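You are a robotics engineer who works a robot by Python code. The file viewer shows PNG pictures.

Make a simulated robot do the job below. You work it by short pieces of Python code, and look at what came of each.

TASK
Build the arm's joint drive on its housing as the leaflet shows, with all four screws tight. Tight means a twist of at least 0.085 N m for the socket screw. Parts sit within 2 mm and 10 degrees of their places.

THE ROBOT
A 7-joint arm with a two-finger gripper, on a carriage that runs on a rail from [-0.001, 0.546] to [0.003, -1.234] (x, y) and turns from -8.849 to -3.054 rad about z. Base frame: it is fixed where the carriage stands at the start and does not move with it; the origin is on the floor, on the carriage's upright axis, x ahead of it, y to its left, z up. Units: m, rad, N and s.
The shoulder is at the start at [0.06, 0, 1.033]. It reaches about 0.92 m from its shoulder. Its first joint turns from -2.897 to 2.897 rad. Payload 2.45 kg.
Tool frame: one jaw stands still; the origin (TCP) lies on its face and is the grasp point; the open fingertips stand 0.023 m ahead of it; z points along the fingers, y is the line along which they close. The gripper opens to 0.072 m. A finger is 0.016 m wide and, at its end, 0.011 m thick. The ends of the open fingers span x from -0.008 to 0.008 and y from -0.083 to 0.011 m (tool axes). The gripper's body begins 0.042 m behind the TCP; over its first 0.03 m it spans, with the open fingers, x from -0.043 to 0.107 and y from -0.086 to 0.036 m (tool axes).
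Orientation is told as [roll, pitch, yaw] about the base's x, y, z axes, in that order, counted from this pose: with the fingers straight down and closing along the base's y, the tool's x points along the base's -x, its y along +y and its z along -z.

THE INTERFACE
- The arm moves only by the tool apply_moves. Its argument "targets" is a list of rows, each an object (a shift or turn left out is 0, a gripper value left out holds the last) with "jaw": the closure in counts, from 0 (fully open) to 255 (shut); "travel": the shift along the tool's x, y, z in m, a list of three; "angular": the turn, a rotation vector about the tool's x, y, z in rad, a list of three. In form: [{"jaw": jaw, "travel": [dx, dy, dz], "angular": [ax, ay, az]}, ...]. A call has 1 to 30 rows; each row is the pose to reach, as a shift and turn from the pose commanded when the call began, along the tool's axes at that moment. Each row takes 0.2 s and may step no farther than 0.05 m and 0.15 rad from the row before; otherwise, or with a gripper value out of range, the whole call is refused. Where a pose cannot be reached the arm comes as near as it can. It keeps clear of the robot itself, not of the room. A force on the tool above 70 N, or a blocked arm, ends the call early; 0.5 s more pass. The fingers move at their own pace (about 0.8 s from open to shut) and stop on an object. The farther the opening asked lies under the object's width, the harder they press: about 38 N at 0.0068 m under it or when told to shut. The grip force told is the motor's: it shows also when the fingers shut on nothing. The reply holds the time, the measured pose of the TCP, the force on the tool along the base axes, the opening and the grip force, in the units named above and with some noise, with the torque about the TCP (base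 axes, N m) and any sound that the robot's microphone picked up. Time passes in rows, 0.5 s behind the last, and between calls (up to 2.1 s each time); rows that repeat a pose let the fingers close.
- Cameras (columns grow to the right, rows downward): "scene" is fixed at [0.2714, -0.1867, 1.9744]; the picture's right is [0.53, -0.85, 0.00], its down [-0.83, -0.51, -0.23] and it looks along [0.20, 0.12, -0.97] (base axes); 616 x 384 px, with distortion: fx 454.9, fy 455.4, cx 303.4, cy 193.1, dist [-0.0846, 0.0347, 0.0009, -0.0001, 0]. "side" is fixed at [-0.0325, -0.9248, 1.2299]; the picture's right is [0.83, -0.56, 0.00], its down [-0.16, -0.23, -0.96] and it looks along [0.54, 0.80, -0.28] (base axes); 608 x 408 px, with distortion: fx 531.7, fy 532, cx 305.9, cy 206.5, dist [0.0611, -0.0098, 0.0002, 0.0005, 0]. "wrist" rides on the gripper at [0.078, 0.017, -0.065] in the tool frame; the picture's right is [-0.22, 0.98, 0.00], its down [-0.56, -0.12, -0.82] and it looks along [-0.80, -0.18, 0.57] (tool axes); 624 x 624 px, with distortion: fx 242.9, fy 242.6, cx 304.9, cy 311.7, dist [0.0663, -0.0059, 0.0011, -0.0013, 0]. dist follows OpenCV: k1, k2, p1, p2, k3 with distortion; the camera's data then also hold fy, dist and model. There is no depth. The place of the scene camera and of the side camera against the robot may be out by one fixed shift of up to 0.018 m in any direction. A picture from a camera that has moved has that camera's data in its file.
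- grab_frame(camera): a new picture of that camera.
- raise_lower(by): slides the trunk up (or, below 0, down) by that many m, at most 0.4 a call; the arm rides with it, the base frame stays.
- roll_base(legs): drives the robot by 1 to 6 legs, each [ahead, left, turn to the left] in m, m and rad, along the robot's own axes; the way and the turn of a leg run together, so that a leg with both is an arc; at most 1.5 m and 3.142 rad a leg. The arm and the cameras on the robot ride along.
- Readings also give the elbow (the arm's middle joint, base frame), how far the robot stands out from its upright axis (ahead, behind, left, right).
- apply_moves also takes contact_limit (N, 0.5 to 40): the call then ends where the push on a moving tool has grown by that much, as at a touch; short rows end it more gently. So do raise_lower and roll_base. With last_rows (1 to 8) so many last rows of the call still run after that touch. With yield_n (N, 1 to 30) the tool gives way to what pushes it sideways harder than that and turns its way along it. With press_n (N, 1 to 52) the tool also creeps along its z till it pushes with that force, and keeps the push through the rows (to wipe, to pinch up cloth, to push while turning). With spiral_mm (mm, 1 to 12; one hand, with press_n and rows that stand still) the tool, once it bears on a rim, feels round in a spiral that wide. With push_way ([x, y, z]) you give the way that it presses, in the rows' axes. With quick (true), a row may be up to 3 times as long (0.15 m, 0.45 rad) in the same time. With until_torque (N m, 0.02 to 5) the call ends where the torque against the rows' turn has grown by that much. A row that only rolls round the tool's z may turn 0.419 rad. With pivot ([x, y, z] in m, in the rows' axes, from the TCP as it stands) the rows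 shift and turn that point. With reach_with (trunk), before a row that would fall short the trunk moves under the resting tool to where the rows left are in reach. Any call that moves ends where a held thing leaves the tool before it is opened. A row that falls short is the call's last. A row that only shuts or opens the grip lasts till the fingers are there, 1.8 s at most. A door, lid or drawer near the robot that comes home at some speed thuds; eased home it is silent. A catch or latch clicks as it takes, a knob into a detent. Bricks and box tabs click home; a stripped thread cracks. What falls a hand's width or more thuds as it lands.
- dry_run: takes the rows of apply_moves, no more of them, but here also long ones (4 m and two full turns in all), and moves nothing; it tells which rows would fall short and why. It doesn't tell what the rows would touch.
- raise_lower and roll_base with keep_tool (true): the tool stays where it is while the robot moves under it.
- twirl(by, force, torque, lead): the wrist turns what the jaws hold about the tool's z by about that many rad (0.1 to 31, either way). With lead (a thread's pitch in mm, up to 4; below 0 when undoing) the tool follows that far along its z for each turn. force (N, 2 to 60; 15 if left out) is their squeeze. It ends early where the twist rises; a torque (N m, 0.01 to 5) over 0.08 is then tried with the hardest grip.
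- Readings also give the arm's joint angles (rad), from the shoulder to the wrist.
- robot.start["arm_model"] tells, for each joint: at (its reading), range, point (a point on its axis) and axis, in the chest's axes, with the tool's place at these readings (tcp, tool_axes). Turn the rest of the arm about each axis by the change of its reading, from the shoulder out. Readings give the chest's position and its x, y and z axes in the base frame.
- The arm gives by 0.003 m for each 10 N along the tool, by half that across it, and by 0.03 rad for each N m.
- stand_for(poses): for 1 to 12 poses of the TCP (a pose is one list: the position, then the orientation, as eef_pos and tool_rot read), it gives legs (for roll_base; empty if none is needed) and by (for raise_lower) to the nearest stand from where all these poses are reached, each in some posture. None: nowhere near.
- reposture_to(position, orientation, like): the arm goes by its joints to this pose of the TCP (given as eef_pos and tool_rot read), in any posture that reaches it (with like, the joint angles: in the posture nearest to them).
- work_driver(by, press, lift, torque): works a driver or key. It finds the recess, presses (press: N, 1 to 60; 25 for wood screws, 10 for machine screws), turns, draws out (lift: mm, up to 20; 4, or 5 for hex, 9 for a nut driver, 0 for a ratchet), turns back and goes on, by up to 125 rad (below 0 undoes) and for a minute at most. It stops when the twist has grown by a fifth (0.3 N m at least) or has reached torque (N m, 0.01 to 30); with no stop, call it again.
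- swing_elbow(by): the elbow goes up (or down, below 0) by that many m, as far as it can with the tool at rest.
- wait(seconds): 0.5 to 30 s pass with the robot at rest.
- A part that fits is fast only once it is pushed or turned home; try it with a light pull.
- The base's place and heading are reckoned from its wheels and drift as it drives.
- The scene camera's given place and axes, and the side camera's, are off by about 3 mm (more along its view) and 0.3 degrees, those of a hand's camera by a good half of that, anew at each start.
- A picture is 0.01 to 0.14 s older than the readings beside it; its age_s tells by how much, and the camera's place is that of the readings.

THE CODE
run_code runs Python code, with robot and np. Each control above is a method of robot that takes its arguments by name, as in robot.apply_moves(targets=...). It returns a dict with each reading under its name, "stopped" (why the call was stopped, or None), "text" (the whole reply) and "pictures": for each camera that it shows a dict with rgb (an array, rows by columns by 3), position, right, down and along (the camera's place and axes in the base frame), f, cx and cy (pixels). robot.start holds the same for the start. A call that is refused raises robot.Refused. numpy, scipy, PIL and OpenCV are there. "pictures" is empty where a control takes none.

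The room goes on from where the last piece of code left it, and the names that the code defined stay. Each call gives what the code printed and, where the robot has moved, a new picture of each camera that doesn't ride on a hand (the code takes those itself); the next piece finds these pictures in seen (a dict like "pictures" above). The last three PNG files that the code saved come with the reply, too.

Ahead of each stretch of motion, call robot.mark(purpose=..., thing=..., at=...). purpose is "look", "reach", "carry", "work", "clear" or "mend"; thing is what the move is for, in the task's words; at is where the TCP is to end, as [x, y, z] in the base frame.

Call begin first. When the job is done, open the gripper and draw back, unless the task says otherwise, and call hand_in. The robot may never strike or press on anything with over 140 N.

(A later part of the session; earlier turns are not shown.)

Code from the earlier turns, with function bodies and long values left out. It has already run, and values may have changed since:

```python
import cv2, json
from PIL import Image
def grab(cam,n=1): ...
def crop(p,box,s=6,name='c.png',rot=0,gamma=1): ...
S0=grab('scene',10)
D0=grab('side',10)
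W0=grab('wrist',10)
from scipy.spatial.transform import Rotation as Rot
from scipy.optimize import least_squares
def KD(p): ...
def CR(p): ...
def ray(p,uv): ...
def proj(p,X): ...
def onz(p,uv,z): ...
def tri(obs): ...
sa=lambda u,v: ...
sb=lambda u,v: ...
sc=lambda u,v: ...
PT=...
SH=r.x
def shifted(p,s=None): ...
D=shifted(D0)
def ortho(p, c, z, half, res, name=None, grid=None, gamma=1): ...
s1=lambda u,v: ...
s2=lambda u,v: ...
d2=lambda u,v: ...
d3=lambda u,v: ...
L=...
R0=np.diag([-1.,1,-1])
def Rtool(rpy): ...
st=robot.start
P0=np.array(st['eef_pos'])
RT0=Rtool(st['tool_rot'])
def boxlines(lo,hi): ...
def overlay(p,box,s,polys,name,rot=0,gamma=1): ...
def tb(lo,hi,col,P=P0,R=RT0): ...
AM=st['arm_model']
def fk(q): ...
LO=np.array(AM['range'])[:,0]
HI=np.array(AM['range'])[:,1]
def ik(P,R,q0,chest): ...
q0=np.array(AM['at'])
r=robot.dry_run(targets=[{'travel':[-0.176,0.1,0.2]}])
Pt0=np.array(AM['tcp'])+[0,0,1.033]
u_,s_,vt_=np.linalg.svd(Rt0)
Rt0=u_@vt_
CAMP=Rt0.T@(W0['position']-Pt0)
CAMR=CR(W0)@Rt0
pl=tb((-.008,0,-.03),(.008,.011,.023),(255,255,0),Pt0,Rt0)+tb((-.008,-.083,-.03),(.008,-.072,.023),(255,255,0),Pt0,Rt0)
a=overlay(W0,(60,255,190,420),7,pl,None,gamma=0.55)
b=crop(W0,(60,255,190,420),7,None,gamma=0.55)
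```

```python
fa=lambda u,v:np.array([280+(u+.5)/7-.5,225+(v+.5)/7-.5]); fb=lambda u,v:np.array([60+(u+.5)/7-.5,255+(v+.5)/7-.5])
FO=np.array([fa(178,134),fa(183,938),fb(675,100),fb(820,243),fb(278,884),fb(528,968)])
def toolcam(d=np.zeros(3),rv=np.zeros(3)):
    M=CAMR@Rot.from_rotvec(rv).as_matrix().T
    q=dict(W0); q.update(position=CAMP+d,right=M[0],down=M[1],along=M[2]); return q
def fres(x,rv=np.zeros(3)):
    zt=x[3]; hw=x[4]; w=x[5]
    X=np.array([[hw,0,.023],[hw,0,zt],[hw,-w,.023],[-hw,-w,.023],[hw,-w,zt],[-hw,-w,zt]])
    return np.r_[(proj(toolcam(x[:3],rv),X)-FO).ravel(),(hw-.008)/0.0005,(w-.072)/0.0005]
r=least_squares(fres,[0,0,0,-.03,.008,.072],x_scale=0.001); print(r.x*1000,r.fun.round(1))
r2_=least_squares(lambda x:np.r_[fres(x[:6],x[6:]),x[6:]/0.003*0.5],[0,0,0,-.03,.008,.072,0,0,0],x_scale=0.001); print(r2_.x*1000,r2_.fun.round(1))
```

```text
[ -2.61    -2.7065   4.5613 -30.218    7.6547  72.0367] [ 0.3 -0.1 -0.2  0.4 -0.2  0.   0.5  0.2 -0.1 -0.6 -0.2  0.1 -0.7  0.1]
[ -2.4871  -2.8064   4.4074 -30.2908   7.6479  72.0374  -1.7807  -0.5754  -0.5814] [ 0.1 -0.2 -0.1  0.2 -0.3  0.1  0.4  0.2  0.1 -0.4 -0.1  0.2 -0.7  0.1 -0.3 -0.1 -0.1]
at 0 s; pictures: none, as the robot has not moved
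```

```python
from scipy.spatial.transform import Slerp
from scipy.ndimage import gaussian_filter1d
def Ry(yaw_deg): return Rot.from_euler('z',yaw_deg,degrees=True).as_matrix()@R0
def toolpose(p):
    M=CR(p); R=M.T@CAMR
    return np.array(p['position'])-R@CAMP,R
def rpy(R): return Rot.from_matrix(R@R0.T).as_euler('xyz',degrees=True)
def pose():
    return toolpose(robot.grab_frame(camera='wrist')['pictures']['wrist'])
def J(mm): return int(round(np.clip(255*(1-mm/72.),0,255)))
LOG=[]; JAW=0
def plan(P,R,wps,vmax=0.22,amax=0.45,blend=0.02,jaw0=None):
    # wps: dicts p, R(optional), v(optional), jaw(optional, reached at that point)
    j0=JAW if jaw0 is None else jaw0
    pts=[np.array(P,float)]; Rs=[R]; js=[j0]; vs=[]
    for w in wps:
        pts.append(np.array(w['p'],float)); Rs.append(w.get('R',Rs[-1])); js.append(w.get('jaw',js[-1])); vs.append(w.get('v',vmax))
    ds=0.0002; A=[]; V=[]; rv=np.zeros(1)
    T=[]; 
    for i in range(len(vs)):
        ang=np.linalg.norm(Rot.from_matrix(Rs[i+1]@Rs[i].T).as_rotvec())
        Ls=max(np.linalg.norm(pts[i+1]-pts[i]),ang*vs[i]/0.68,2*ds); n=int(np.ceil(Ls/ds))
        t=np.arange(n)/n; T.append(i+t); V.append(np.full(n,vs[i]))
    T=np.r_[np.concatenate(T),len(vs)]; V=np.r_[np.concatenate(V),vs[-1]]
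    k=np.arange(len(pts)); X=np.stack([np.interp(T,k,np.array(pts)[:,a]) for a in range(3)],1)
    # round the corners
    idx=[int(np.searchsorted(T,i-1e-9)) for i in k]; X0=X.copy()
    for i in range(1,len(pts)-1):
        b=int(min(wps[i-1].get('b',blend)/ds,(idx[i]-idx[i-1])*0.5,(idx[i+1]-idx[i])*0.5))
        if b>1:
            u=np.linspace(0,1,2*b+1)[:,None]; X[idx[i]-b:idx[i]+b+1]=(1-u)**2*X0[idx[i]-b]+2*u*(1-u)*X0[idx[i]]+u*u*X0[idx[i]+b]
    v=V.copy(); v[0]=v[-1]=0.01
    for i in range(1,len(v)): v[i]=min(v[i],np.sqrt(v[i-1]**2+2*amax*ds))
    for i in range(len(v)-2,-1,-1): v[i]=min(v[i],np.sqrt(v[i+1]**2+2*amax*0.6*ds))
    tt=np.r_[0,np.cumsum(ds/(0.5*(v[1:]+v[:-1])))]; n=max(1,int(np.ceil(tt[-1]/0.2)))
    ts=np.arange(1,n+1)*tt[-1]/n; Ti=np.clip(np.interp(ts,tt,T),0,len(vs))
    sl=Slerp(k,Rot.from_matrix(np.array(Rs)))(Ti).as_matrix()
    Xi=np.stack([np.interp(ts,tt,X[:,a]) for a in range(3)],1)
    return [(Xi[i],sl[i],int(round(np.interp(Ti[i],k,js)))) for i in range(n)]
def torows(P,R,path):
    return [{'travel':(R.T@(p-P)).tolist(),'angular':Rot.from_matrix(R.T@r).as_rotvec().tolist(),'jaw':int(j)} for p,r,j in path]
def brief(r):
    return 't=%.1f F=%s T=%s w=%.4f gf=%.1f stop=%s'%(r['time_s'],r['ft_force'],r['ft_torque'],r['width'],r['finger_force'],r['stopped'])
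def send(path,P,R,**kw):
    global JAW,LAST
    while path:
        n=len(path) if len(path)<=30 else min(30,(len(path)+1)//2)
        part,path=path[:n],path[n:]
        r=robot.apply_moves(targets=torows(P,R,part),**kw); LAST=r; LOG.append(r['text']); JAW=part[-1][2]
        if r['stopped']: break
        P,R=part[-1][0],part[-1][1]
    return r
def go(wps,extra=None,vmax=0.22,blend=0.02,show=True,start=None,**kw):
    P,R=pose() if start is None else start
    if isinstance(wps,dict): wps=[wps]
    path=plan(P,R,wps,vmax=vmax,blend=blend)
    for j in (extra or []): path.append((path[-1][0],path[-1][1],j))
    r=send(path,P,R,**kw)
    Pn,Rn=pose()
    if show: print(len(path),'rows',brief(r),'| at',Pn,rpy(Rn).round(2),'err mm',((Pn-path[-1][0])*1000).round(2))
    return r
VIEWS={'W0':W0}
def look(name,n=3):
    VIEWS[name]=grab('wrist',n); return VIEWS[name]
tgt=[0.432,-0.259,0.925]
robot.mark(purpose='reach',thing='roller 1',at=[0.432,-0.259,0.878])
r=go([{'p':[0.425,-0.263,0.99],'R':Ry(0),'jaw':J(24),'b':0.05},{'p':tgt}])
print(r['text'])
W1=look('W1',4); crop(W1,(0,0,624,420),3,'a.png',rot=2);
```

```text
11 rows t=2.6 F=[-0.5, -0.4, -0.9] T=[0.03, 0.02, -0.01] w=0.0235 gf=0.1 stop=None | at [ 0.4313 -0.2593  0.9263] [-0.17  0.22 -0.02] err mm [-0.69 -0.31  1.31]
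time_s: 2.6
eef_pos: [0.4308, -0.259, 0.9262]
tool_rot: [0.0, 0.002, 0.002]
ft_force: [-0.5, -0.4, -0.9]
ft_torque: [0.03, 0.02, -0.01]
width: 0.0235
finger_force: 0.1
joint angles: [0.607, 0.552, -0.002, 2.016, -0.176, 0.67, -0.777]
elbow: [0.2597, -0.1375, 1.3602]
joints allow a turn about the tool's z of: [6.109, -2.967]
trunk travel left (down, up): [-0.516, 0.074]
robot x, y, heading: [-0.0013, 0.0007, -0.002]
stands out: [0.497, 0.228, 0.756, 1.445]
chest position: [0.0005, 0.0008, 1.0331]
chest axes: [[1.0, 0.0, 0.0001], [0.0, 1.0, 0.0], [-0.0001, 0.0, 1.0]]
at 3 s; pictures: scene, side, a.png
```

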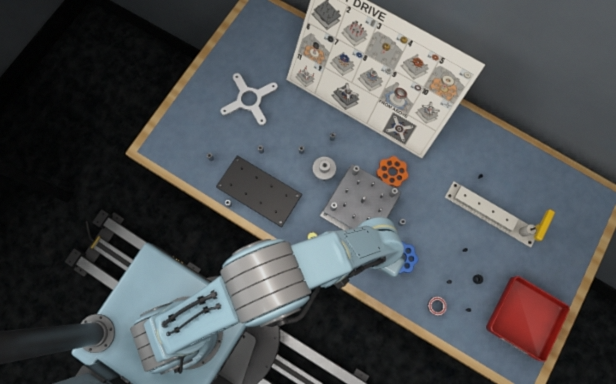

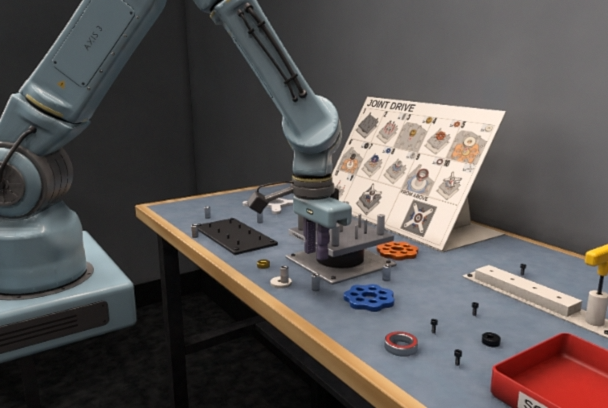

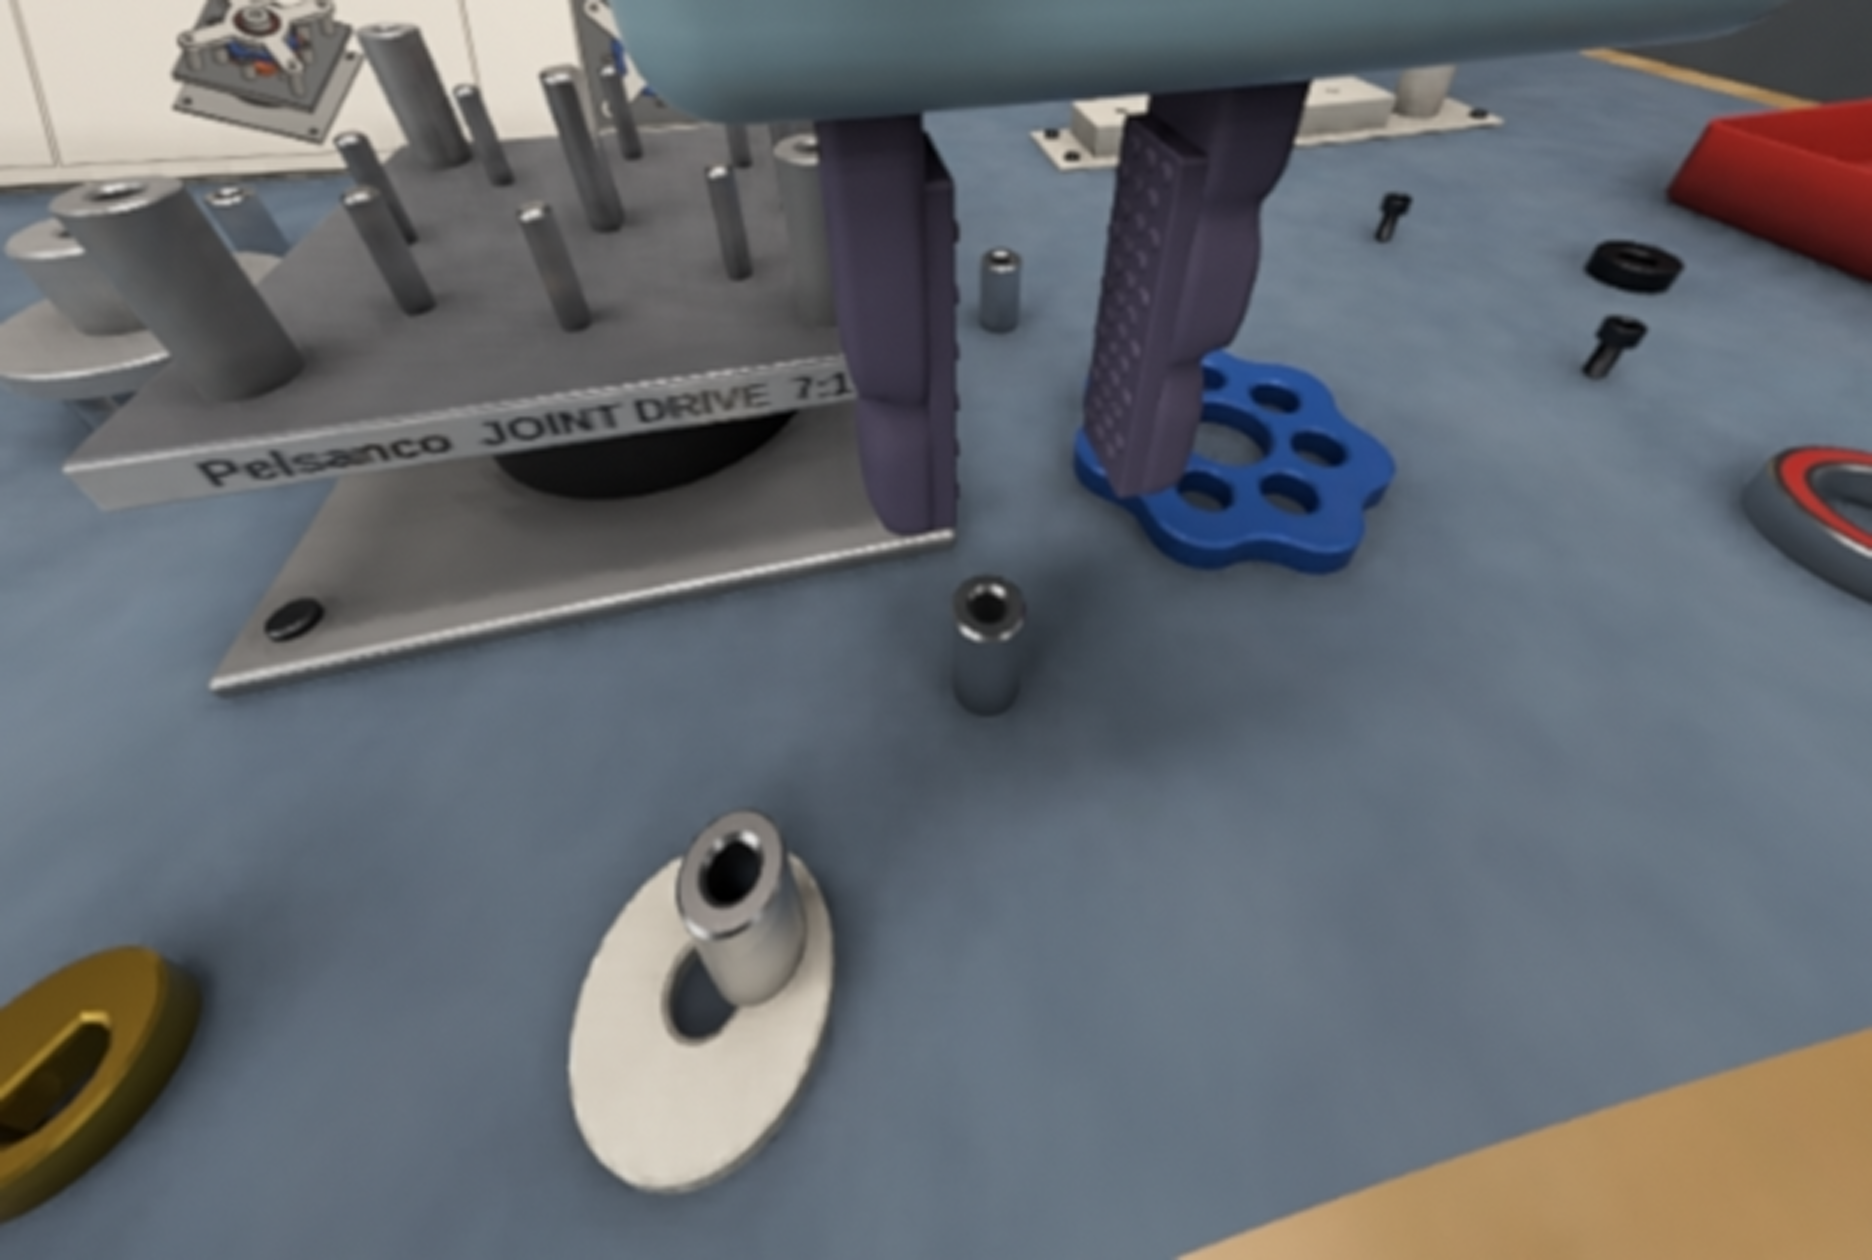

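```python
q=np.array(r['joint angles']); print(fk(q)[0]+[0,0,1.033], toolpose(W1)[0], rpy(fk(q)[1]), rpy(toolpose(W1)[1]))
w1=lambda u,v:np.array([(1871-u+.5)/3-.5,(1259-v+.5)/3-.5])
VIEWS['S']=S0; VIEWS['D']=D0
OBS=[]  # (view, name, uv, sigma)
for k,(a,b,c) in PT.items():
    sg=1.0 if k.startswith('base') else 0.3
    OBS+=[('S',k,sa(*a),sg),('D',k,sb(*b),sg),('W0',k,sc(*c),sg)]
for k,(a,b) in L.items(): OBS+=[('S',k,a,0.4),('D',k,b,0.4)]
OBS+=[('S','R_d',s1(851,706),.3),('W0','R_d',sc(126,386),.3),('S','R_e',s1(1102,599),.3),('W0','R_e',sc(423,208),.3),('S','shaft',sa(620,702),.4),('W0','shaft',sc(762,212),.4)]
for k,(a,c) in zip(['p45','p0','p315','p270','p225','p180','p135','p90'],[((571,551),(679,186)),((702,570),(811,146)),((785,670),(915,156)),((771,805),(947,215)),((665,879),(880,299)),((533,860),(740,358)),((452,753),(615,342)),((468,626),(598,268))]):
    OBS+=[('S',k,sa(*a),.5),('W0',k,sc(*c),.4)]
for k,uv in {'A':(122,190),'D':(388,31),'r2':(989,606),'rw':(732,871),'r3':(1000,259),'shaft':(559,74),'p180':(535,212),'p135':(360,196),'p90':(349,140),'p45':(466,91),'p0':(611,69),'p225':(720,172),'R_e':(229,195),'baseA':(213,686),'black':(1636,256),'sc2':(1398,200),'sc3':(1623,325)}.items():
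    OBS.append(('W1',k,w1(*uv),1.0 if k.startswith('base') else 0.45))
CAL=np.zeros(21); CAL[:3]=r2_.x[:3]; CAL[6:9]=SH
def camc(p,cal=None,kind=None):
    cal=CAL if cal is None else cal
    q=dict(p)
    if kind is None: kind={242.9:'W',454.9:'S',531.7:'D'}[p['f']]
    if kind=='W':
        P,R=toolpose(p); M=CAMR@Rot.from_rotvec(cal[3:6]).as_matrix().T@R.T; pos=P+R@(CAMP+cal[:3])
    else:
        o=9 if kind=='S' else 15
        M=CR(p)@Rot.from_rotvec(cal[o+3:o+6]).as_matrix().T; pos=np.array(p['position'])+cal[6:9]+cal[o:o+3]
    q.update(position=pos,right=M[0],down=M[1],along=M[2]); return q
def calprior(cal):
    out=[]
    d=CAMR@cal[:3]; out+=list(d/[.0018,.0018,.004])+list(cal[3:6]/0.003)+list(cal[6:9]/0.012)
    for o,p in((9,S0),(15,D0)): out+=list(CR(p)@cal[o:o+3]/[.003,.003,.006])+list(cal[o+3:o+6]/0.005)
    return np.array(out)
PTS={}
def ba(fw=1.0,verbose=True):
    global CAL
    names=sorted({o[1] for o in OBS}); ix={n:i for i,n in enumerate(names)}
    vs=sorted({o[0] for o in OBS})
    X0=np.array([PTS[n] if n in PTS else tri([(camc(VIEWS[o[0]]),o[2]) for o in OBS if o[1]==n])[0] for n in names])
    grp={v:([ix[o[1]] for o in OBS if o[0]==v],np.array([o[2] for o in OBS if o[0]==v]),np.array([o[3] for o in OBS if o[0]==v])) for v in vs}
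    def f(x):
        cal=x[:21]; X=x[24:].reshape(-1,3); out=[calprior(cal),fres(np.r_[cal[:3],x[21:24]],cal[3:6])*np.r_[np.full(12,fw/0.8),1,1]]
        for v,(ii,uv,sg) in grp.items(): out.append(((proj(camc(VIEWS[v],cal),X[ii])-uv)/sg[:,None]).ravel())
        return np.concatenate(out)
    s=least_squares(f,np.r_[CAL,-.03,.0077,.072,X0.ravel()],x_scale=0.001,loss='soft_l1',f_scale=1.5)
    CAL=s.x[:21]; X=s.x[24:].reshape(-1,3)
    for n in names: PTS[n]=X[ix[n]]
    sd=np.sqrt(np.diag(np.linalg.inv(s.jac.T@s.jac)))
    print('cal',(CAL*1000).round(1),'\nsd',(sd[:21]*1000).round(1),'finger',s.x[21:24], s.fun[21:33].round(1))
    for v,(ii,uv,sg) in grp.items():
        e=proj(camc(VIEWS[v]),X[ii])-uv; print(v,'rms',np.sqrt((e**2).mean()).round(2),[(names[i],e[j].round(1)) for j,i in enumerate(ii) if np.abs(e[j]).max()>2.5*sg[j]])
    if verbose:
        for n in names: print(n,PTS[n])
ba()
```

```text
[ 0.4312 -0.2592  0.9255] [ 0.4313 -0.2593  0.9263] [-0.0224  0.2737 -0.0549] [-0.1692  0.2166 -0.0158]
cal [-2.3 -2.6  4.6 -1.1 -4.2  0.7 -2.5 -8.9 -7.6 -0.7 -0.6  1.9 -1.  -1.  -2.7  0.7  0.6 -1.1 -1.8  0.2 -2.2] 
sd [0.6 0.3 0.7 1.2 1.1 1.6 3.6 3.5 3.8 2.7 2.8 3.7 2.9 3.2 2.1 3.1 3.7 2.9 2.3 3.1 2.3] finger [-0.0303  0.0076  0.0722] [-0.  -0.5 -0.3  0.5 -0.5  0.   0.3  0.   0.4 -0.4 -0.   0.1]
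D rms 0.11 []
S rms 0.15 []
W0 rms 0.21 []
W1 rms 0.14 []
A [ 0.4907 -0.1434  0.9355]
B [ 0.4912 -0.2469  0.9355]
C [ 0.5945 -0.247   0.9349]
D [ 0.5946 -0.1426  0.9349]
R_a [0.4499 0.1968 0.8666]
R_b [0.535  0.0969 0.8666]
R_c [0.3725 0.0892 0.865 ]
R_d [0.5893 0.0068 0.8669]
R_e [ 0.6629 -0.0424  0.8652]
baseA [ 0.469  -0.1214  0.8427]
baseB [ 0.4694 -0.2695  0.8433]
bear [ 0.4269 -0.4792  0.851 ]
black [ 0.5371 -0.5367  0.8486]
blue [ 0.484  -0.3482  0.8486]
brass [ 0.4122 -0.1346  0.8489]
cover [0.6411 0.2036 0.8497]
h1 [ 0.7029 -0.4095  0.8595]
h4 [ 0.7031 -0.5297  0.8597]
hub [ 0.5741 -0.0699  0.8943]
keyhole [ 0.7039 -0.5852  0.8878]
orange [ 0.6646 -0.2219  0.8491]
p0 [ 0.5867 -0.1957  0.9254]
p135 [ 0.5095 -0.1626  0.9246]
p180 [ 0.4959 -0.1952  0.9248]
p225 [ 0.5103 -0.2274  0.9241]
p270 [ 0.5412 -0.2411  0.9261]
p315 [ 0.5755 -0.2272  0.9237]
p45 [ 0.5739 -0.1626  0.9248]
p90 [ 0.5412 -0.1492  0.9246]
r2 [ 0.4353 -0.2686  0.8653]
r3 [ 0.559  -0.3053  0.8658]
rw [ 0.4014 -0.2246  0.8722]
sc1 [ 0.7717 -0.422   0.8595]
sc2 [ 0.5815 -0.4738  0.8585]
sc3 [ 0.4926 -0.4758  0.8583]
sc4 [ 0.4572 -0.5479  0.8587]
shaft [ 0.5413 -0.1943  0.937 ]
wash [ 0.3997 -0.2166  0.8435]
at 3 s; pictures: none, as the robot has not moved
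```

```python
from scipy.ndimage import map_coordinates, gaussian_filter
def circ(c,r,n=48,a0=0,a1=360,R=np.eye(3)):
    a=np.radians(np.linspace(a0,a1,n)); return np.array(c)+np.stack([r*np.cos(a),r*np.sin(a),0*a],1)@R.T
def cylpolys(cam,c,r,h,top=True,bottom=True,sides=True):
    # c: top centre; returns visible outline curves
    c=np.array(c,float); d=cam['position'][:2]-c[:2]; a=np.degrees(np.arctan2(d[1],d[0])); b=np.degrees(np.arccos(min(1,r/np.linalg.norm(d))))
    out=[]
    if top=='far': out.append(circ(c,r,20,a+b,a+360-b))
    elif top: out.append(circ(c,r,40,a,a+360))
    if bottom: out.append(circ(c-[0,0,h],r,20,a-b,a+b))
    if sides:
        for s in(-1,1):
            e=c+r*np.array([np.cos(np.radians(a+s*b)),np.sin(np.radians(a+s*b)),0]); out.append(np.linspace(e-[0,0,0.05*h],e-[0,0,0.95*h],16))
    return out
def edges(img,uv,nrm,rng=2.5):
    ts=np.arange(-rng-0.75,rng+0.751,0.25)
    P=uv[:,None,:]+ts[None,:,None]*nrm[:,None,:]
    pr=np.stack([map_coordinates(img[...,c],[P[...,1],P[...,0]],order=3,mode='nearest',prefilter=False) for c in range(3)],-1)
    g=np.linalg.norm(pr[:,4:]-pr[:,:-4],axis=-1); tg=ts[2:-2]
    gw=g*np.exp(-0.5*(tg/(rng*0.9))**2)
    pk=np.zeros_like(g,bool); pk[:,1:-1]=(g[:,1:-1]>=g[:,:-2])&(g[:,1:-1]>g[:,2:])
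    i=np.argmax(gw*pk,1); ok=pk[np.arange(len(i)),i]; i=np.clip(i,1,g.shape[1]-2); k=np.arange(len(i))
    a,b,c=g[k,i-1],g[k,i],g[k,i+1]; off=0.5*(a-c)/np.minimum(a-2*b+c,-1e-6)
    t=tg[i]+np.clip(off,-1,1)*0.25
    inside=(uv[:,0]>4)&(uv[:,0]<img.shape[1]-5)&(uv[:,1]>4)&(uv[:,1]<img.shape[0]-5)
    return uv+t[:,None]*nrm,b*ok*inside
from scipy.ndimage import spline_filter
def prep(p):
    if '_pf' not in p: p['_pf']=np.stack([spline_filter(p['rgb'][...,c].astype(float)) for c in range(3)],-1)
    return p['_pf']
def fitedges(model,x0,views,rngs=(3,2,1.5,1.2),prior=None,gmin=3,mask=None,verbose=True):
    # model(x,cam,iview)->list of 3D polylines
    cams=[camc(v) for v in views]; x=np.array(x0,float)
    for rng in rngs:
        data=[]
        for iv,(v,cam) in enumerate(zip(views,cams)):
            pls=[proj(cam,pl) for pl in model(x,cam,iv)]
            uv=np.concatenate(pls); tg=np.concatenate([np.gradient(pl,axis=0) for pl in pls]); n=np.stack([-tg[:,1],tg[:,0]],1); n/=np.linalg.norm(n,axis=1)[:,None]+1e-12
            e,g=edges(prep(v),uv,n,rng); w=np.clip((g-gmin)/8,0,1)
            if mask is not None: w=w*mask(uv,iv)
            data.append((e,n,w))
        def f(y):
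            o=[(((proj(cam,np.concatenate(model(y,cam,iv)))-e)*n).sum(1)*w) for iv,(cam,(e,n,w)) in enumerate(zip(cams,data))]
            if prior is not None: o.append(np.atleast_1d(prior(y)))
            return np.concatenate(o)
        s=least_squares(f,x,loss='cauchy',f_scale=max(0.35,rng/4),x_scale='jac',diff_step=None); x=s.x
    W=np.concatenate([d[2] for d in data]); res=s.fun[:len(W)][W>0.3]
    if verbose: print('fit',x.round(5),'n',len(res),'med px',np.median(np.abs(res)).round(2))
    return x
def show(view,polys,name=None,s=None,pad=12,gamma=0.7,both=True,size=700,col=(0,255,0)):
    cam=camc(view); uv=proj(cam,np.concatenate(polys)); H,W=view['rgb'].shape[:2]
    b=[int(max(0,uv[:,0].min()-pad)),int(max(0,uv[:,1].min()-pad)),int(min(W,uv[:,0].max()+pad)),int(min(H,uv[:,1].max()+pad))]
    s=s or max(2,int(size/max(b[2]-b[0],b[3]-b[1]))); rot=2 if view['f']==242.9 else 0
    a=overlay(cam,b,s,[(p,col) for p in polys],None,rot=rot,gamma=gamma)
    if both: a=np.hstack([a,crop(cam,b,s,None,rot=rot,gamma=gamma)])
    if name: Image.fromarray(a).save(name)
    return a
def montage(ims,name,cols=None):
    cols=cols or len(ims); rows=[]
    for i in range(0,len(ims),cols):
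        rr=ims[i:i+cols]; h=max(a.shape[0] for a in rr); rows.append(np.hstack([np.pad(a,((0,h-a.shape[0]),(0,6),(0,0))) for a in rr]))
    w=max(a.shape[1] for a in rows); Image.fromarray(np.vstack([np.pad(a,((0,6),(0,w-a.shape[1]),(0,0))) for a in rows])).save(name)
def mcyl(x,cam,iv): return cylpolys(cam,x[:3],x[3],x[4],top='far')
ims=[]
for k,r_,h_ in [('r2',.007,.025),('rw',.007,.025),('A',.0075,.036),('p180',.0027,.025)]:
    x=fitedges(mcyl,np.r_[PTS[k],r_,h_],[W1,W0],prior=lambda y:(y[2]-PTS[k][2])/0.001)
    ims.append(show(W1,mcyl(x,camc(W1),0),size=480))
montage(ims,'a.png',2)
```

```text
fit [ 0.4359 -0.2686  0.864   0.0071  0.0254] n 123 med px 0.14
fit [ 0.4017 -0.2245  0.8709  0.007   0.0242] n 138 med px 0.25
fit [ 0.4909 -0.1427  0.9353  0.0069  0.0366] n 127 med px 0.26
fit [ 0.4998 -0.1938  0.9223  0.0029  0.0254] n 144 med px 0.2
at 3 s; pictures: a.png
```

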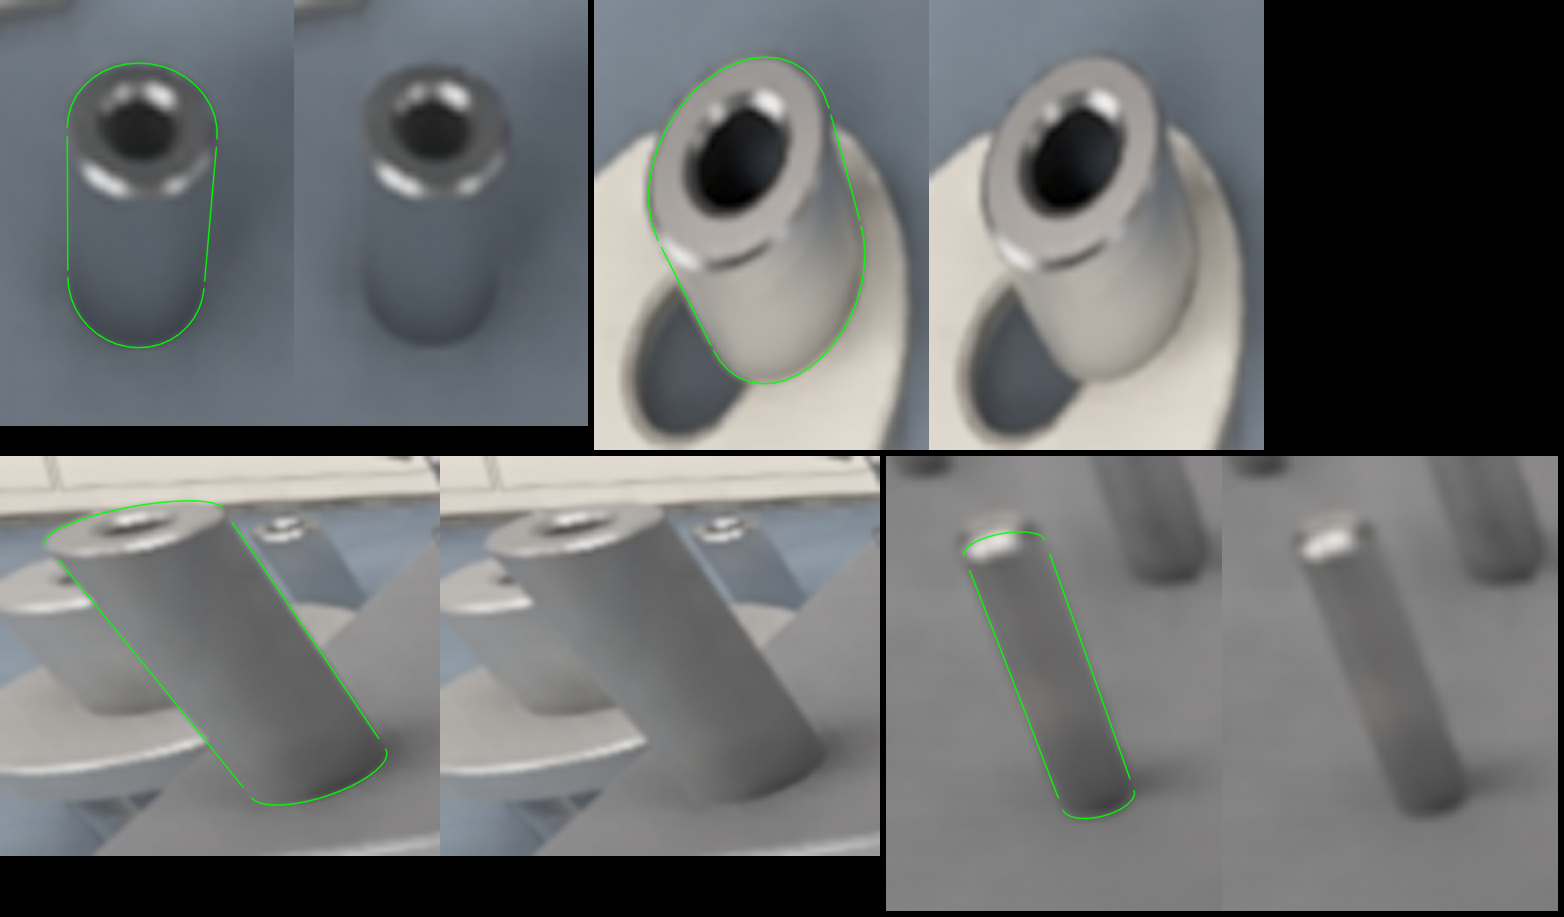

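```python
robot.mark(purpose='reach',thing='roller 1',at=[0.4356,-0.2608,0.875])
r=go([{'p':[0.4356,-0.2596,0.897],'R':Ry(0),'v':0.08},{'p':[0.4356,-0.2607,0.875],'v':0.04}],contact_limit=None) if False else go([{'p':[0.4356,-0.2596,0.897],'R':Ry(0),'v':0.08},{'p':[0.4356,-0.2607,0.875],'v':0.04}])
q=np.array(r['joint angles']); print(r['eef_pos'],r['tool_rot'],fk(q)[0]+[0,0,1.033],rpy(fk(q)[1]))
W2=look('W2',3)
crop(W2,(170,20,470,340),4,'a.png',rot=2,gamma=0.8)
show(W2,mcyl(np.r_[0.4356,-0.2686,0.8648,.007,.025],camc(W2),0),'b.png');
```

```text
6 rows t=4.3 F=[-0.6, 0.9, 0.1] T=[0.01, -0.01, 0.0] w=0.0235 gf=0.1 stop=None | at [ 0.4356 -0.2606  0.8758] [ 0.22 -0.3  -0.04] err mm [-0.    0.09  0.8 ]
[0.4356, -0.2596, 0.8751] [0.005, -0.002, 0.0] [ 0.4366 -0.2602  0.8748] [ 0.2421 -0.2564  0.113 ]
at 4 s; pictures: scene, side, a.png, b.png
```

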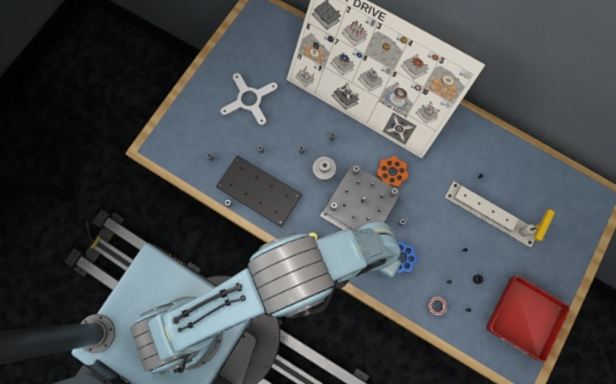

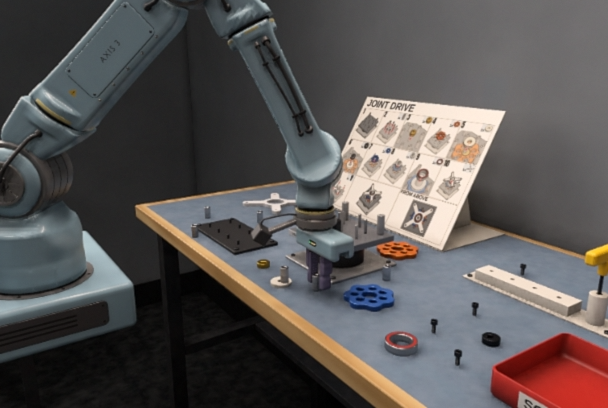

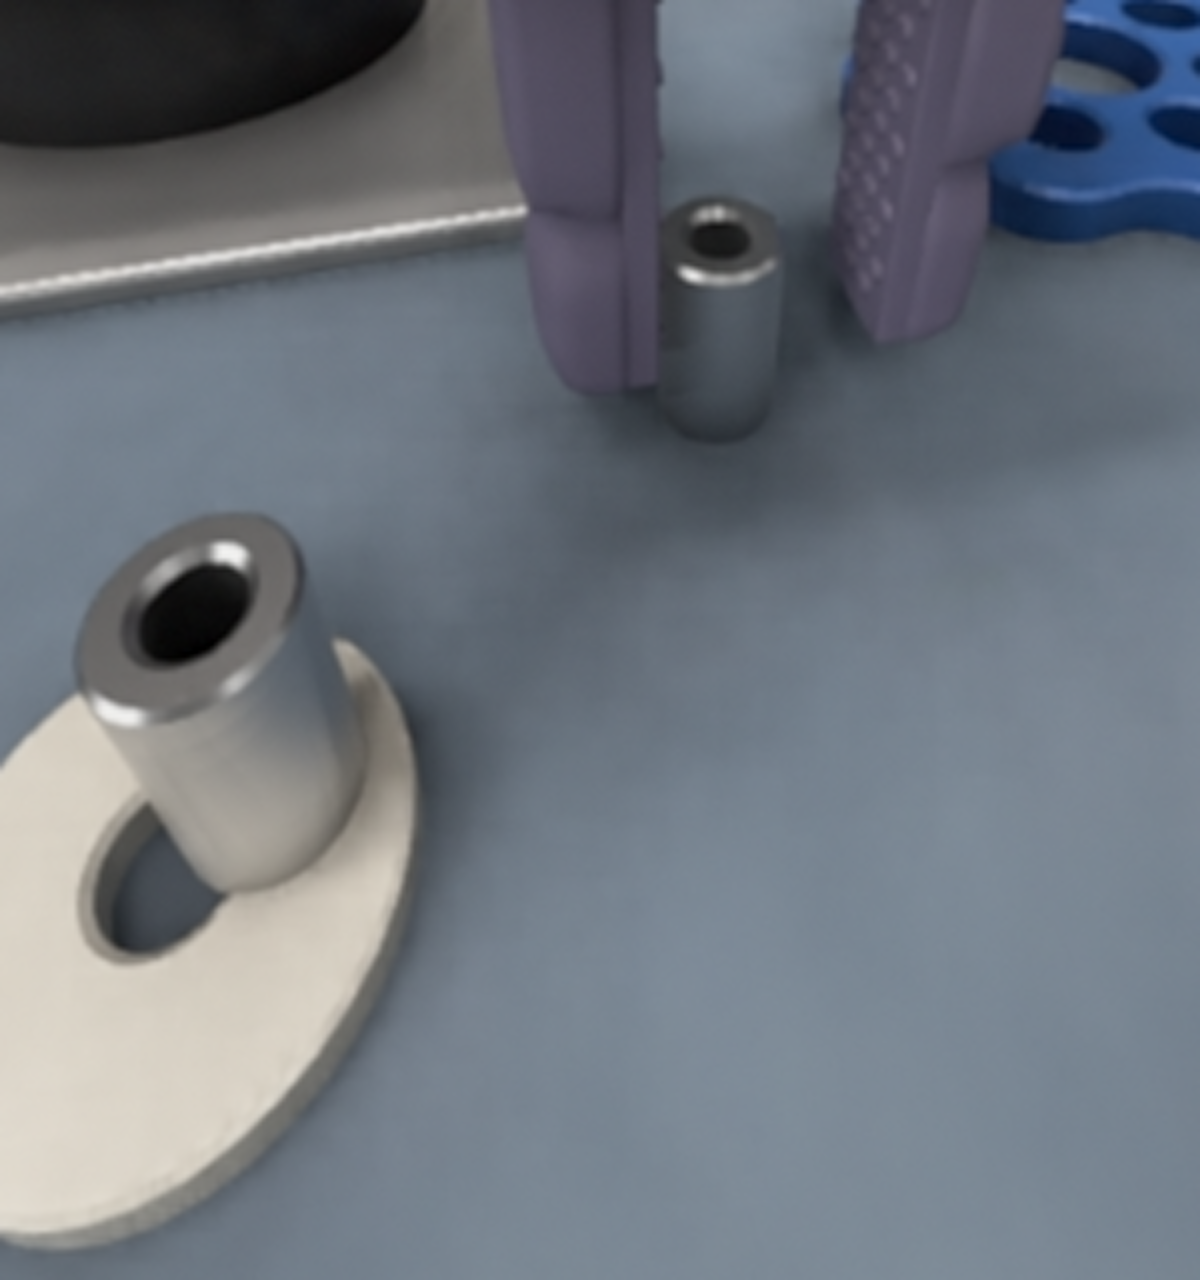

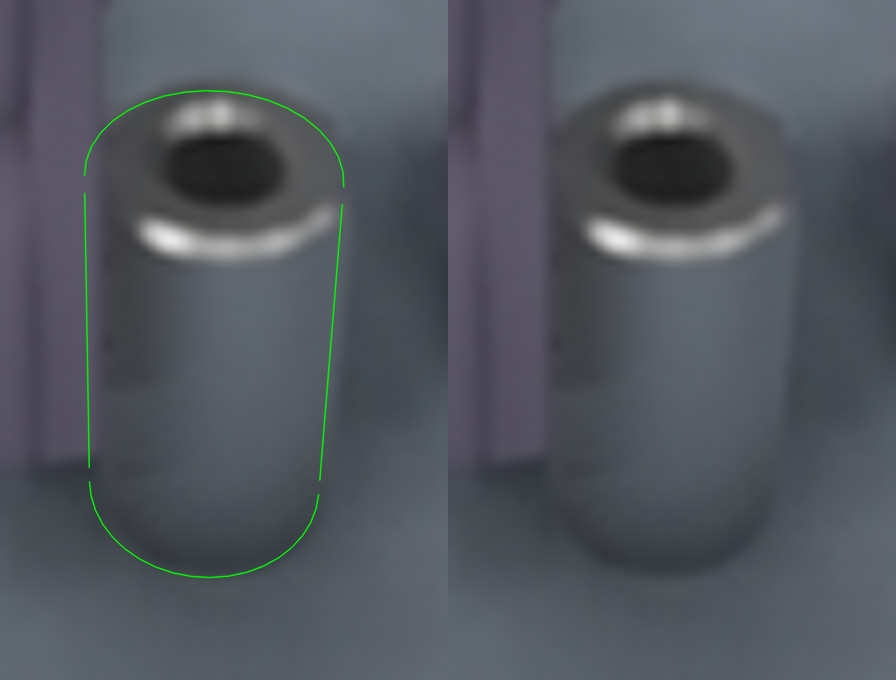

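```python
def grip(jaw,show=True):
    global JAW,LAST
    r=robot.apply_moves(targets=[{'jaw':int(jaw)}]); JAW=int(jaw); LAST=r; LOG.append(r['text'])
    if show: print('grip',brief(r))
    return r
r=grip(J(7))
W3=look('W3',3); print(toolpose(W3)[0],rpy(toolpose(W3)[1]),r['eef_pos'])
robot.mark(purpose='carry',thing='roller 1',at=[0.510,-0.2206,0.936])
r=go([{'p':[0.4356,-0.2606,0.99],'R':Ry(0),'b':0.035},{'p':[0.510,-0.2206,0.99],'b':0.015},{'p':[0.510,-0.2206,0.968],'v':0.08}])
q=np.array(r['joint angles']); print(r['eef_pos'],r['tool_rot'],fk(q)[0]+[0,0,1.033],rpy(fk(q)[1]))
W4=look('W4',4)
montage([crop(W3,(250,200,340,300),7,None,rot=2,gamma=0.7),crop(W4,(250,200,340,300),7,None,rot=2,gamma=0.7)],'b.png')
crop(W4,(120,60,624,420),3,'a.png',rot=2,gamma=0.8);
```

```text
grip t=5.0 F=[-0.4, -0.6, -1.1] T=[-0.01, -0.01, 0.0] w=0.0127 gf=32.8 stop=None
[ 0.4356 -0.2605  0.8759] [ 0.1922 -0.3124 -0.0412] [0.4356, -0.2596, 0.8752]
9 rows t=7.1 F=[0.4, 0.3, -1.4] T=[0.01, -0.05, 0.03] w=0.0127 gf=32.7 stop=None | at [ 0.5115 -0.2211  0.9678] [-0.13  0.13  0.03] err mm [ 1.52 -0.51 -0.18]
[0.5122, -0.2219, 0.9672] [-0.004, 0.002, 0.0] [ 0.512  -0.221   0.9681] [-0.1441  0.058  -0.0658]
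at 7 s; pictures: scene, side, b.png, a.png
```

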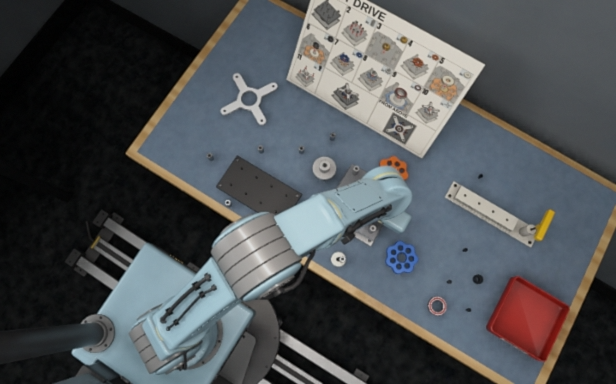

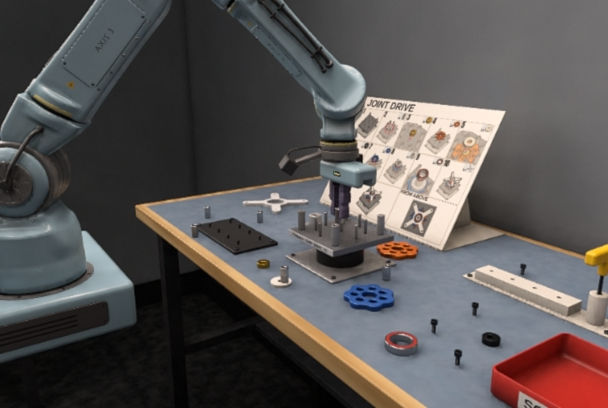

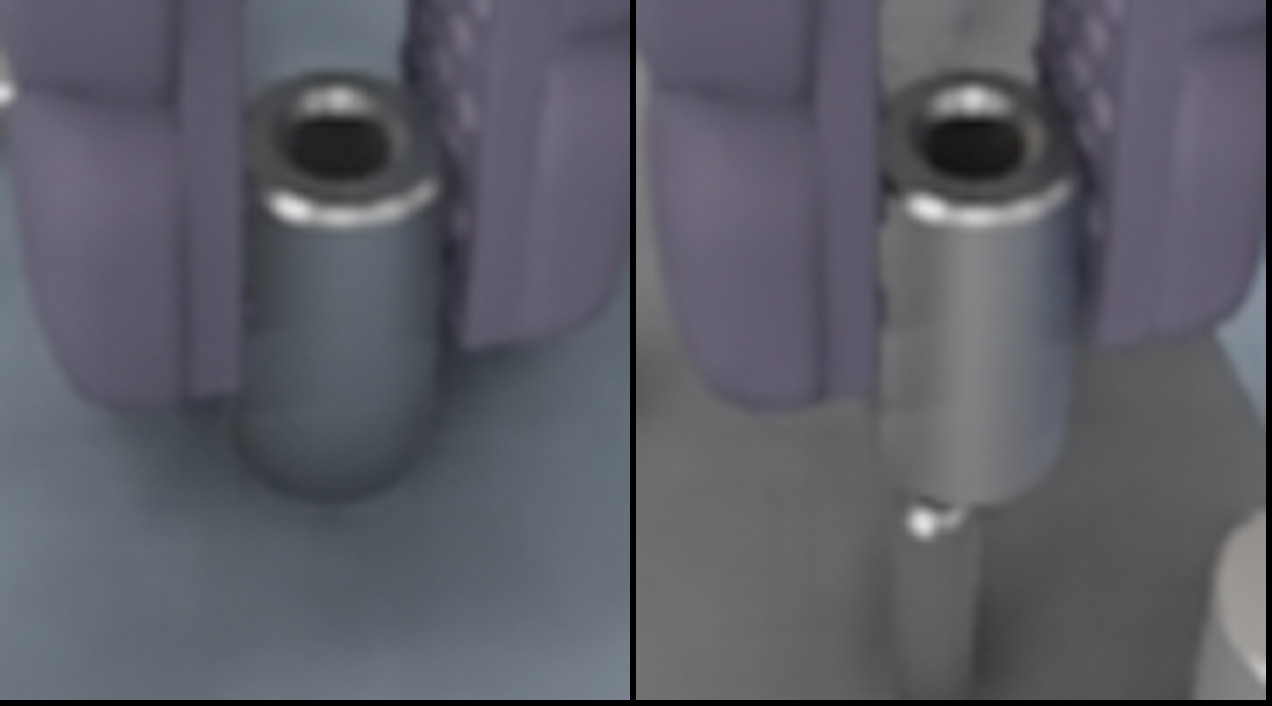

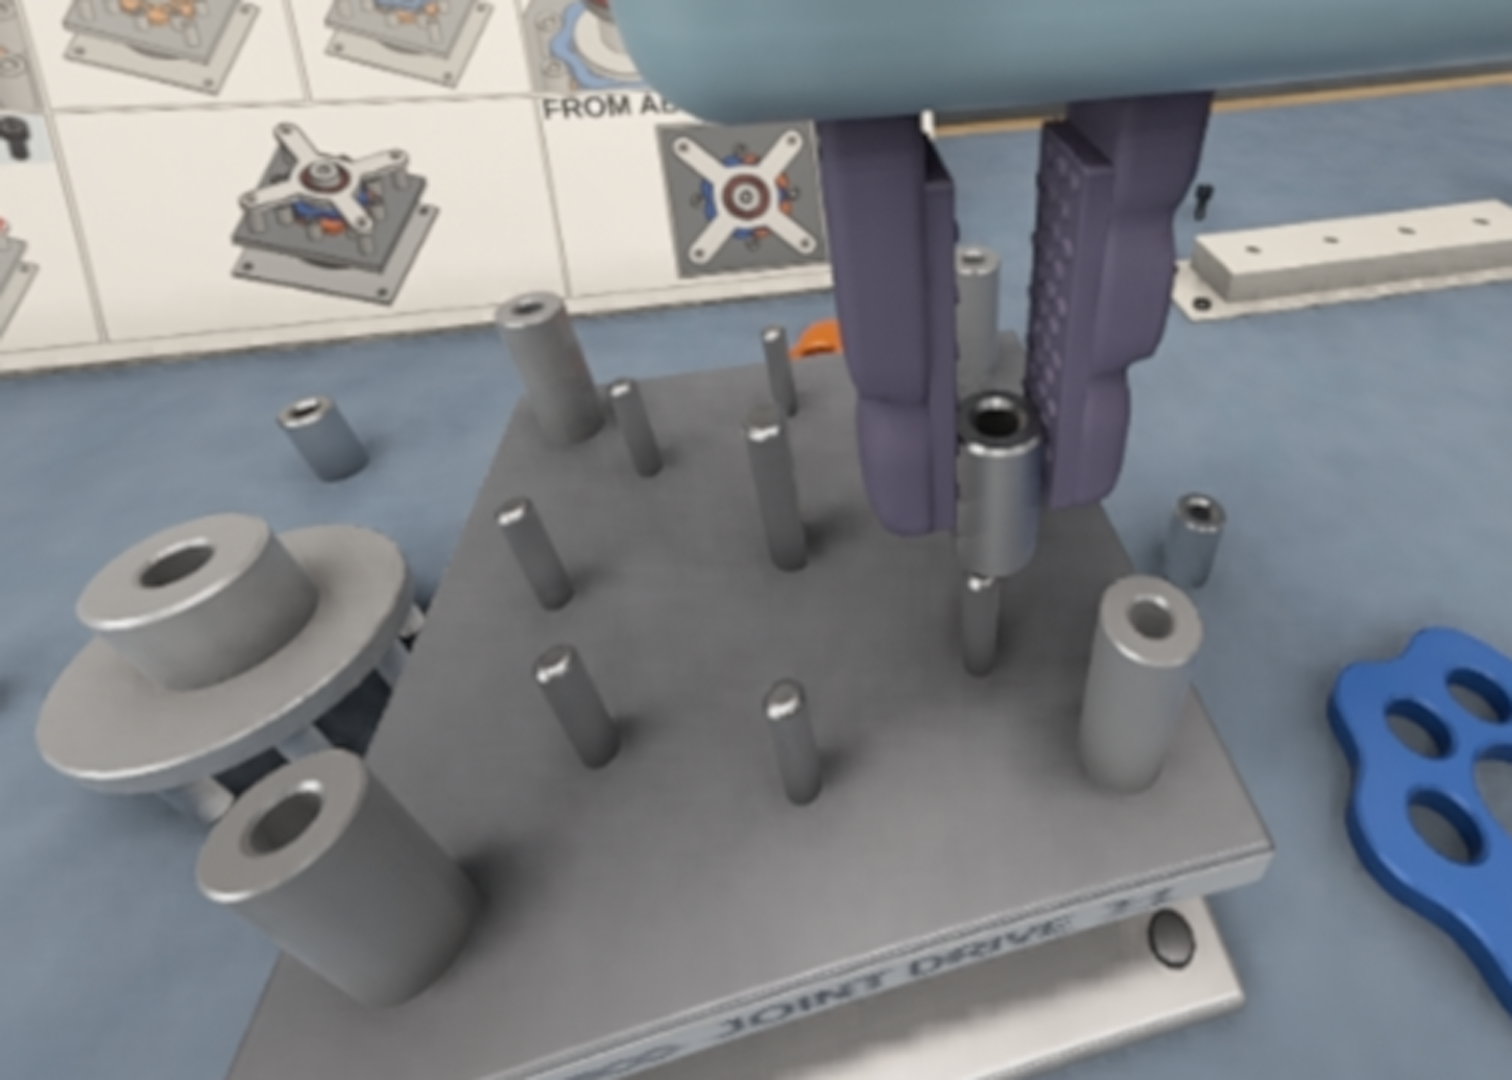

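```python
def cv_(box,s,rot=2):
    W=(box[2]-box[0])*s; H=(box[3]-box[1])*s
    if rot==2: return lambda u,v:np.array([box[0]+(W-1-u+.5)/s-.5,box[1]+(H-1-v+.5)/s-.5])
    return lambda u,v:np.array([box[0]+(u+.5)/s-.5,box[1]+(v+.5)/s-.5])
w4=cv_((120,60,624,420),3)
for k,uv in {'A':(283,820),'B':(1151,618),'C':(974,260),'D':(527,308),'hub':(176,565),'r3':(1201,513),'R_e':(304,411),'h1':(1253,249),'h4':(1481,222),'sc1':(1206,189)}.items():
    OBS.append(('W4',k,w4(*uv),0.45))
w2=cv_((170,20,470,340),4)
OBS+=[('W2','r2',w2(720,238),0.45),('W2','rw',w2(190,607),0.6)]
OBS=[o for o in OBS if not (o[1][0]=='p' or o[1]=='shaft')]
ba()
```

```text
cal [-1.8 -2.8  4.7  0.6 -5.2 -3.6 -1.2 -8.9 -6.3 -1.4 -0.3  0.  -1.7  0.2  1.5  2.1  0.9 -0.6 -3.7  1.2  1.4] 
sd [0.6 0.3 0.7 1.2 0.8 1.1 3.4 3.5 3.6 2.8 2.8 3.4 2.9 3.  1.6 3.1 3.7 2.9 2.2 2.6 1.9] finger [-0.0303  0.0077  0.0722] [ 0.2  0.  -0.4  1.1 -0.6 -0.4  0.4 -0.1  0.2 -0.8  0.  -0.1]
D rms 0.13 []
S rms 0.13 []
W0 rms 0.23 []
W1 rms 0.58 [('A', array([ 1.7, -0.3])), ('rw', array([ 1.5, -0.4]))]
W2 rms 1.8 [('rw', array([-3.5,  0.5]))]
W4 rms 0.19 []
A [ 0.4892 -0.143   0.9356]
B [ 0.4901 -0.2463  0.9357]
C [ 0.5937 -0.2459  0.9353]
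D [ 0.5936 -0.1417  0.935 ]
R_a [0.4476 0.1969 0.8661]
R_b [0.5329 0.0973 0.8662]
R_c [0.3706 0.0889 0.8649]
R_d [0.5874 0.0075 0.8669]
R_e [ 0.6612 -0.0413  0.8652]
baseA [ 0.4681 -0.1213  0.8426]
baseB [ 0.4687 -0.2691  0.8438]
bear [ 0.427  -0.4785  0.8519]
black [ 0.5374 -0.5354  0.8494]
blue [ 0.4835 -0.3476  0.8493]
brass [ 0.411  -0.1345  0.8492]
cover [0.6385 0.2044 0.849 ]
h1 [ 0.7027 -0.4078  0.86  ]
h4 [ 0.7036 -0.5276  0.8599]
hub [ 0.5725 -0.0692  0.8941]
keyhole [ 0.7042 -0.5833  0.8885]
orange [ 0.6635 -0.2207  0.8492]
r2 [ 0.4343 -0.2687  0.8662]
r3 [ 0.5582 -0.3044  0.8662]
rw [ 0.4007 -0.2243  0.8726]
sc1 [ 0.7712 -0.4201  0.8596]
sc2 [ 0.5815 -0.4726  0.8593]
sc3 [ 0.4928 -0.4748  0.8591]
sc4 [ 0.4576 -0.547   0.8597]
wash [ 0.3988 -0.2166  0.844 ]
at 7 s; pictures: none, as the robot has not moved
```

```python
def camv(p,off=None,cal=None):
    # calibrated camera with per-view offset (tool shift in base frame + rotation about the TCP)
    q=camc0(p,cal); off=p.get('off') if off is None else off
    if off is not None and p['f']==242.9:
        P,_=toolpose(p); Rr=Rot.from_rotvec(off[3:6]).as_matrix(); M=CR(q)@Rr.T
        q.update(position=P+off[:3]+Rr@(q['position']-P),right=M[0],down=M[1],along=M[2])
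    return q
if 'camc0' not in globals(): camc0=camc
camc=lambda p,cal=None: camv(p,None,cal)
def ba2(sp=0.0007,sr=0.002,fitf=False):
    names=sorted({o[1] for o in OBS}); ix={n:i for i,n in enumerate(names)}
    vs=sorted({o[0] for o in OBS}); ws=[v for v in vs if v[0]=='W']; nw=len(ws)
    X0=np.array([PTS[n] if n in PTS else tri([(camc(VIEWS[o[0]]),o[2]) for o in OBS if o[1]==n])[0] for n in names])
    grp={v:([ix[o[1]] for o in OBS if o[0]==v],np.array([o[2] for o in OBS if o[0]==v]),np.array([o[3] for o in OBS if o[0]==v])) for v in vs}
    def cam(v,x):
        if v[0]!='W': return camc0(VIEWS[v],x[:21])
        c=camv(VIEWS[v],x[25:25+6*nw].reshape(-1,6)[ws.index(v)],x[:21]); c['f']*=1+x[24]; c['fy']*=1+x[24]; return c
    def f(x):
        cal=x[:21]; X=x[25+6*nw:].reshape(-1,3); off=x[25:25+6*nw].reshape(-1,6)
        out=[calprior(cal),fres(np.r_[cal[:3],x[21:24]],cal[3:6])*np.r_[np.full(12,1/0.8),1,1],[x[24]/(0.02 if fitf else 1e-5)],(off/np.r_[[sp]*3,[sr]*3]).ravel()]
        for v,(ii,uv,sg) in grp.items(): out.append(((proj(cam(v,x),X[ii])-uv)/sg[:,None]).ravel())
        return np.concatenate(out)
    s=least_squares(f,np.r_[CAL,-.03,.0077,.072,0,np.zeros(6*nw),X0.ravel()],x_scale=0.001,loss='soft_l1',f_scale=2)
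    x=s.x; X=x[25+6*nw:].reshape(-1,3); off=x[25:25+6*nw].reshape(-1,6)
    print('cost',s.cost,'cal',(x[:21]*1000).round(1),'f',x[24])
    for v,(ii,uv,sg) in grp.items():
        e=proj(cam(v,x),X[ii])-uv; print(v,'rms',np.sqrt((e**2).mean()).round(2),(off[ws.index(v)]*1000).round(2) if v in ws else '',[(names[i],e[j].round(1)) for j,i in enumerate(ii) if np.abs(e[j]).max()>2*sg[j]])
    return x[:21],dict(zip(names,X)),dict(zip(ws,off))
ba2(); ba2(fitf=True);
c=camc(W2)
show(W2,cylpolys(c,PTS['rw'],.007,.025)+[circ(PTS['wash'],.018)],'a.png');
```

```text
cost 21.47343295760194 cal [-2.2 -2.7  4.2 -1.4 -1.7 -0.6 -1.8 -8.7 -6.4 -0.5 -0.6  0.2 -1.   0.8 -1.6  0.8  0.9 -0.6 -1.   3.6 -1.6] f -2.6787018287677425e-08
D rms 0.11  []
S rms 0.13  []
W0 rms 0.25 [ 0.33  0.07  0.16  0.4  -0.75  0.13] []
W1 rms 0.22 [-0.76  0.3   0.57  0.68  0.37 -0.46] []
W2 rms 0.41 [ 0.39 -0.05 -1.15 -0.33 -0.5   1.07] []
W4 rms 0.13 [-0.03 -0.28  0.23 -0.7  -0.13 -0.33] []
cost 20.920481717579143 cal [-2.2 -2.7  4.3 -1.1 -2.  -0.3 -2.2 -8.3 -6.  -0.4 -0.5  1.4 -1.3  1.1 -2.   0.2  0.2 -0.8 -1.2  3.  -1.7] f -0.004124456586434024
D rms 0.11  []
S rms 0.13  []
W0 rms 0.25 [ 0.5  -0.01  0.09  0.05 -0.81 -0.17] []
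W1 rms 0.22 [-0.81  0.29  0.55  0.73  0.36 -0.39] []
W2 rms 0.39 [ 0.28 -0.04 -1.15 -0.33 -0.5   1.05] []
W4 rms 0.13 [-0.04 -0.21  0.32 -0.56 -0.22 -0.22] []
at 7 s; pictures: a.png
```

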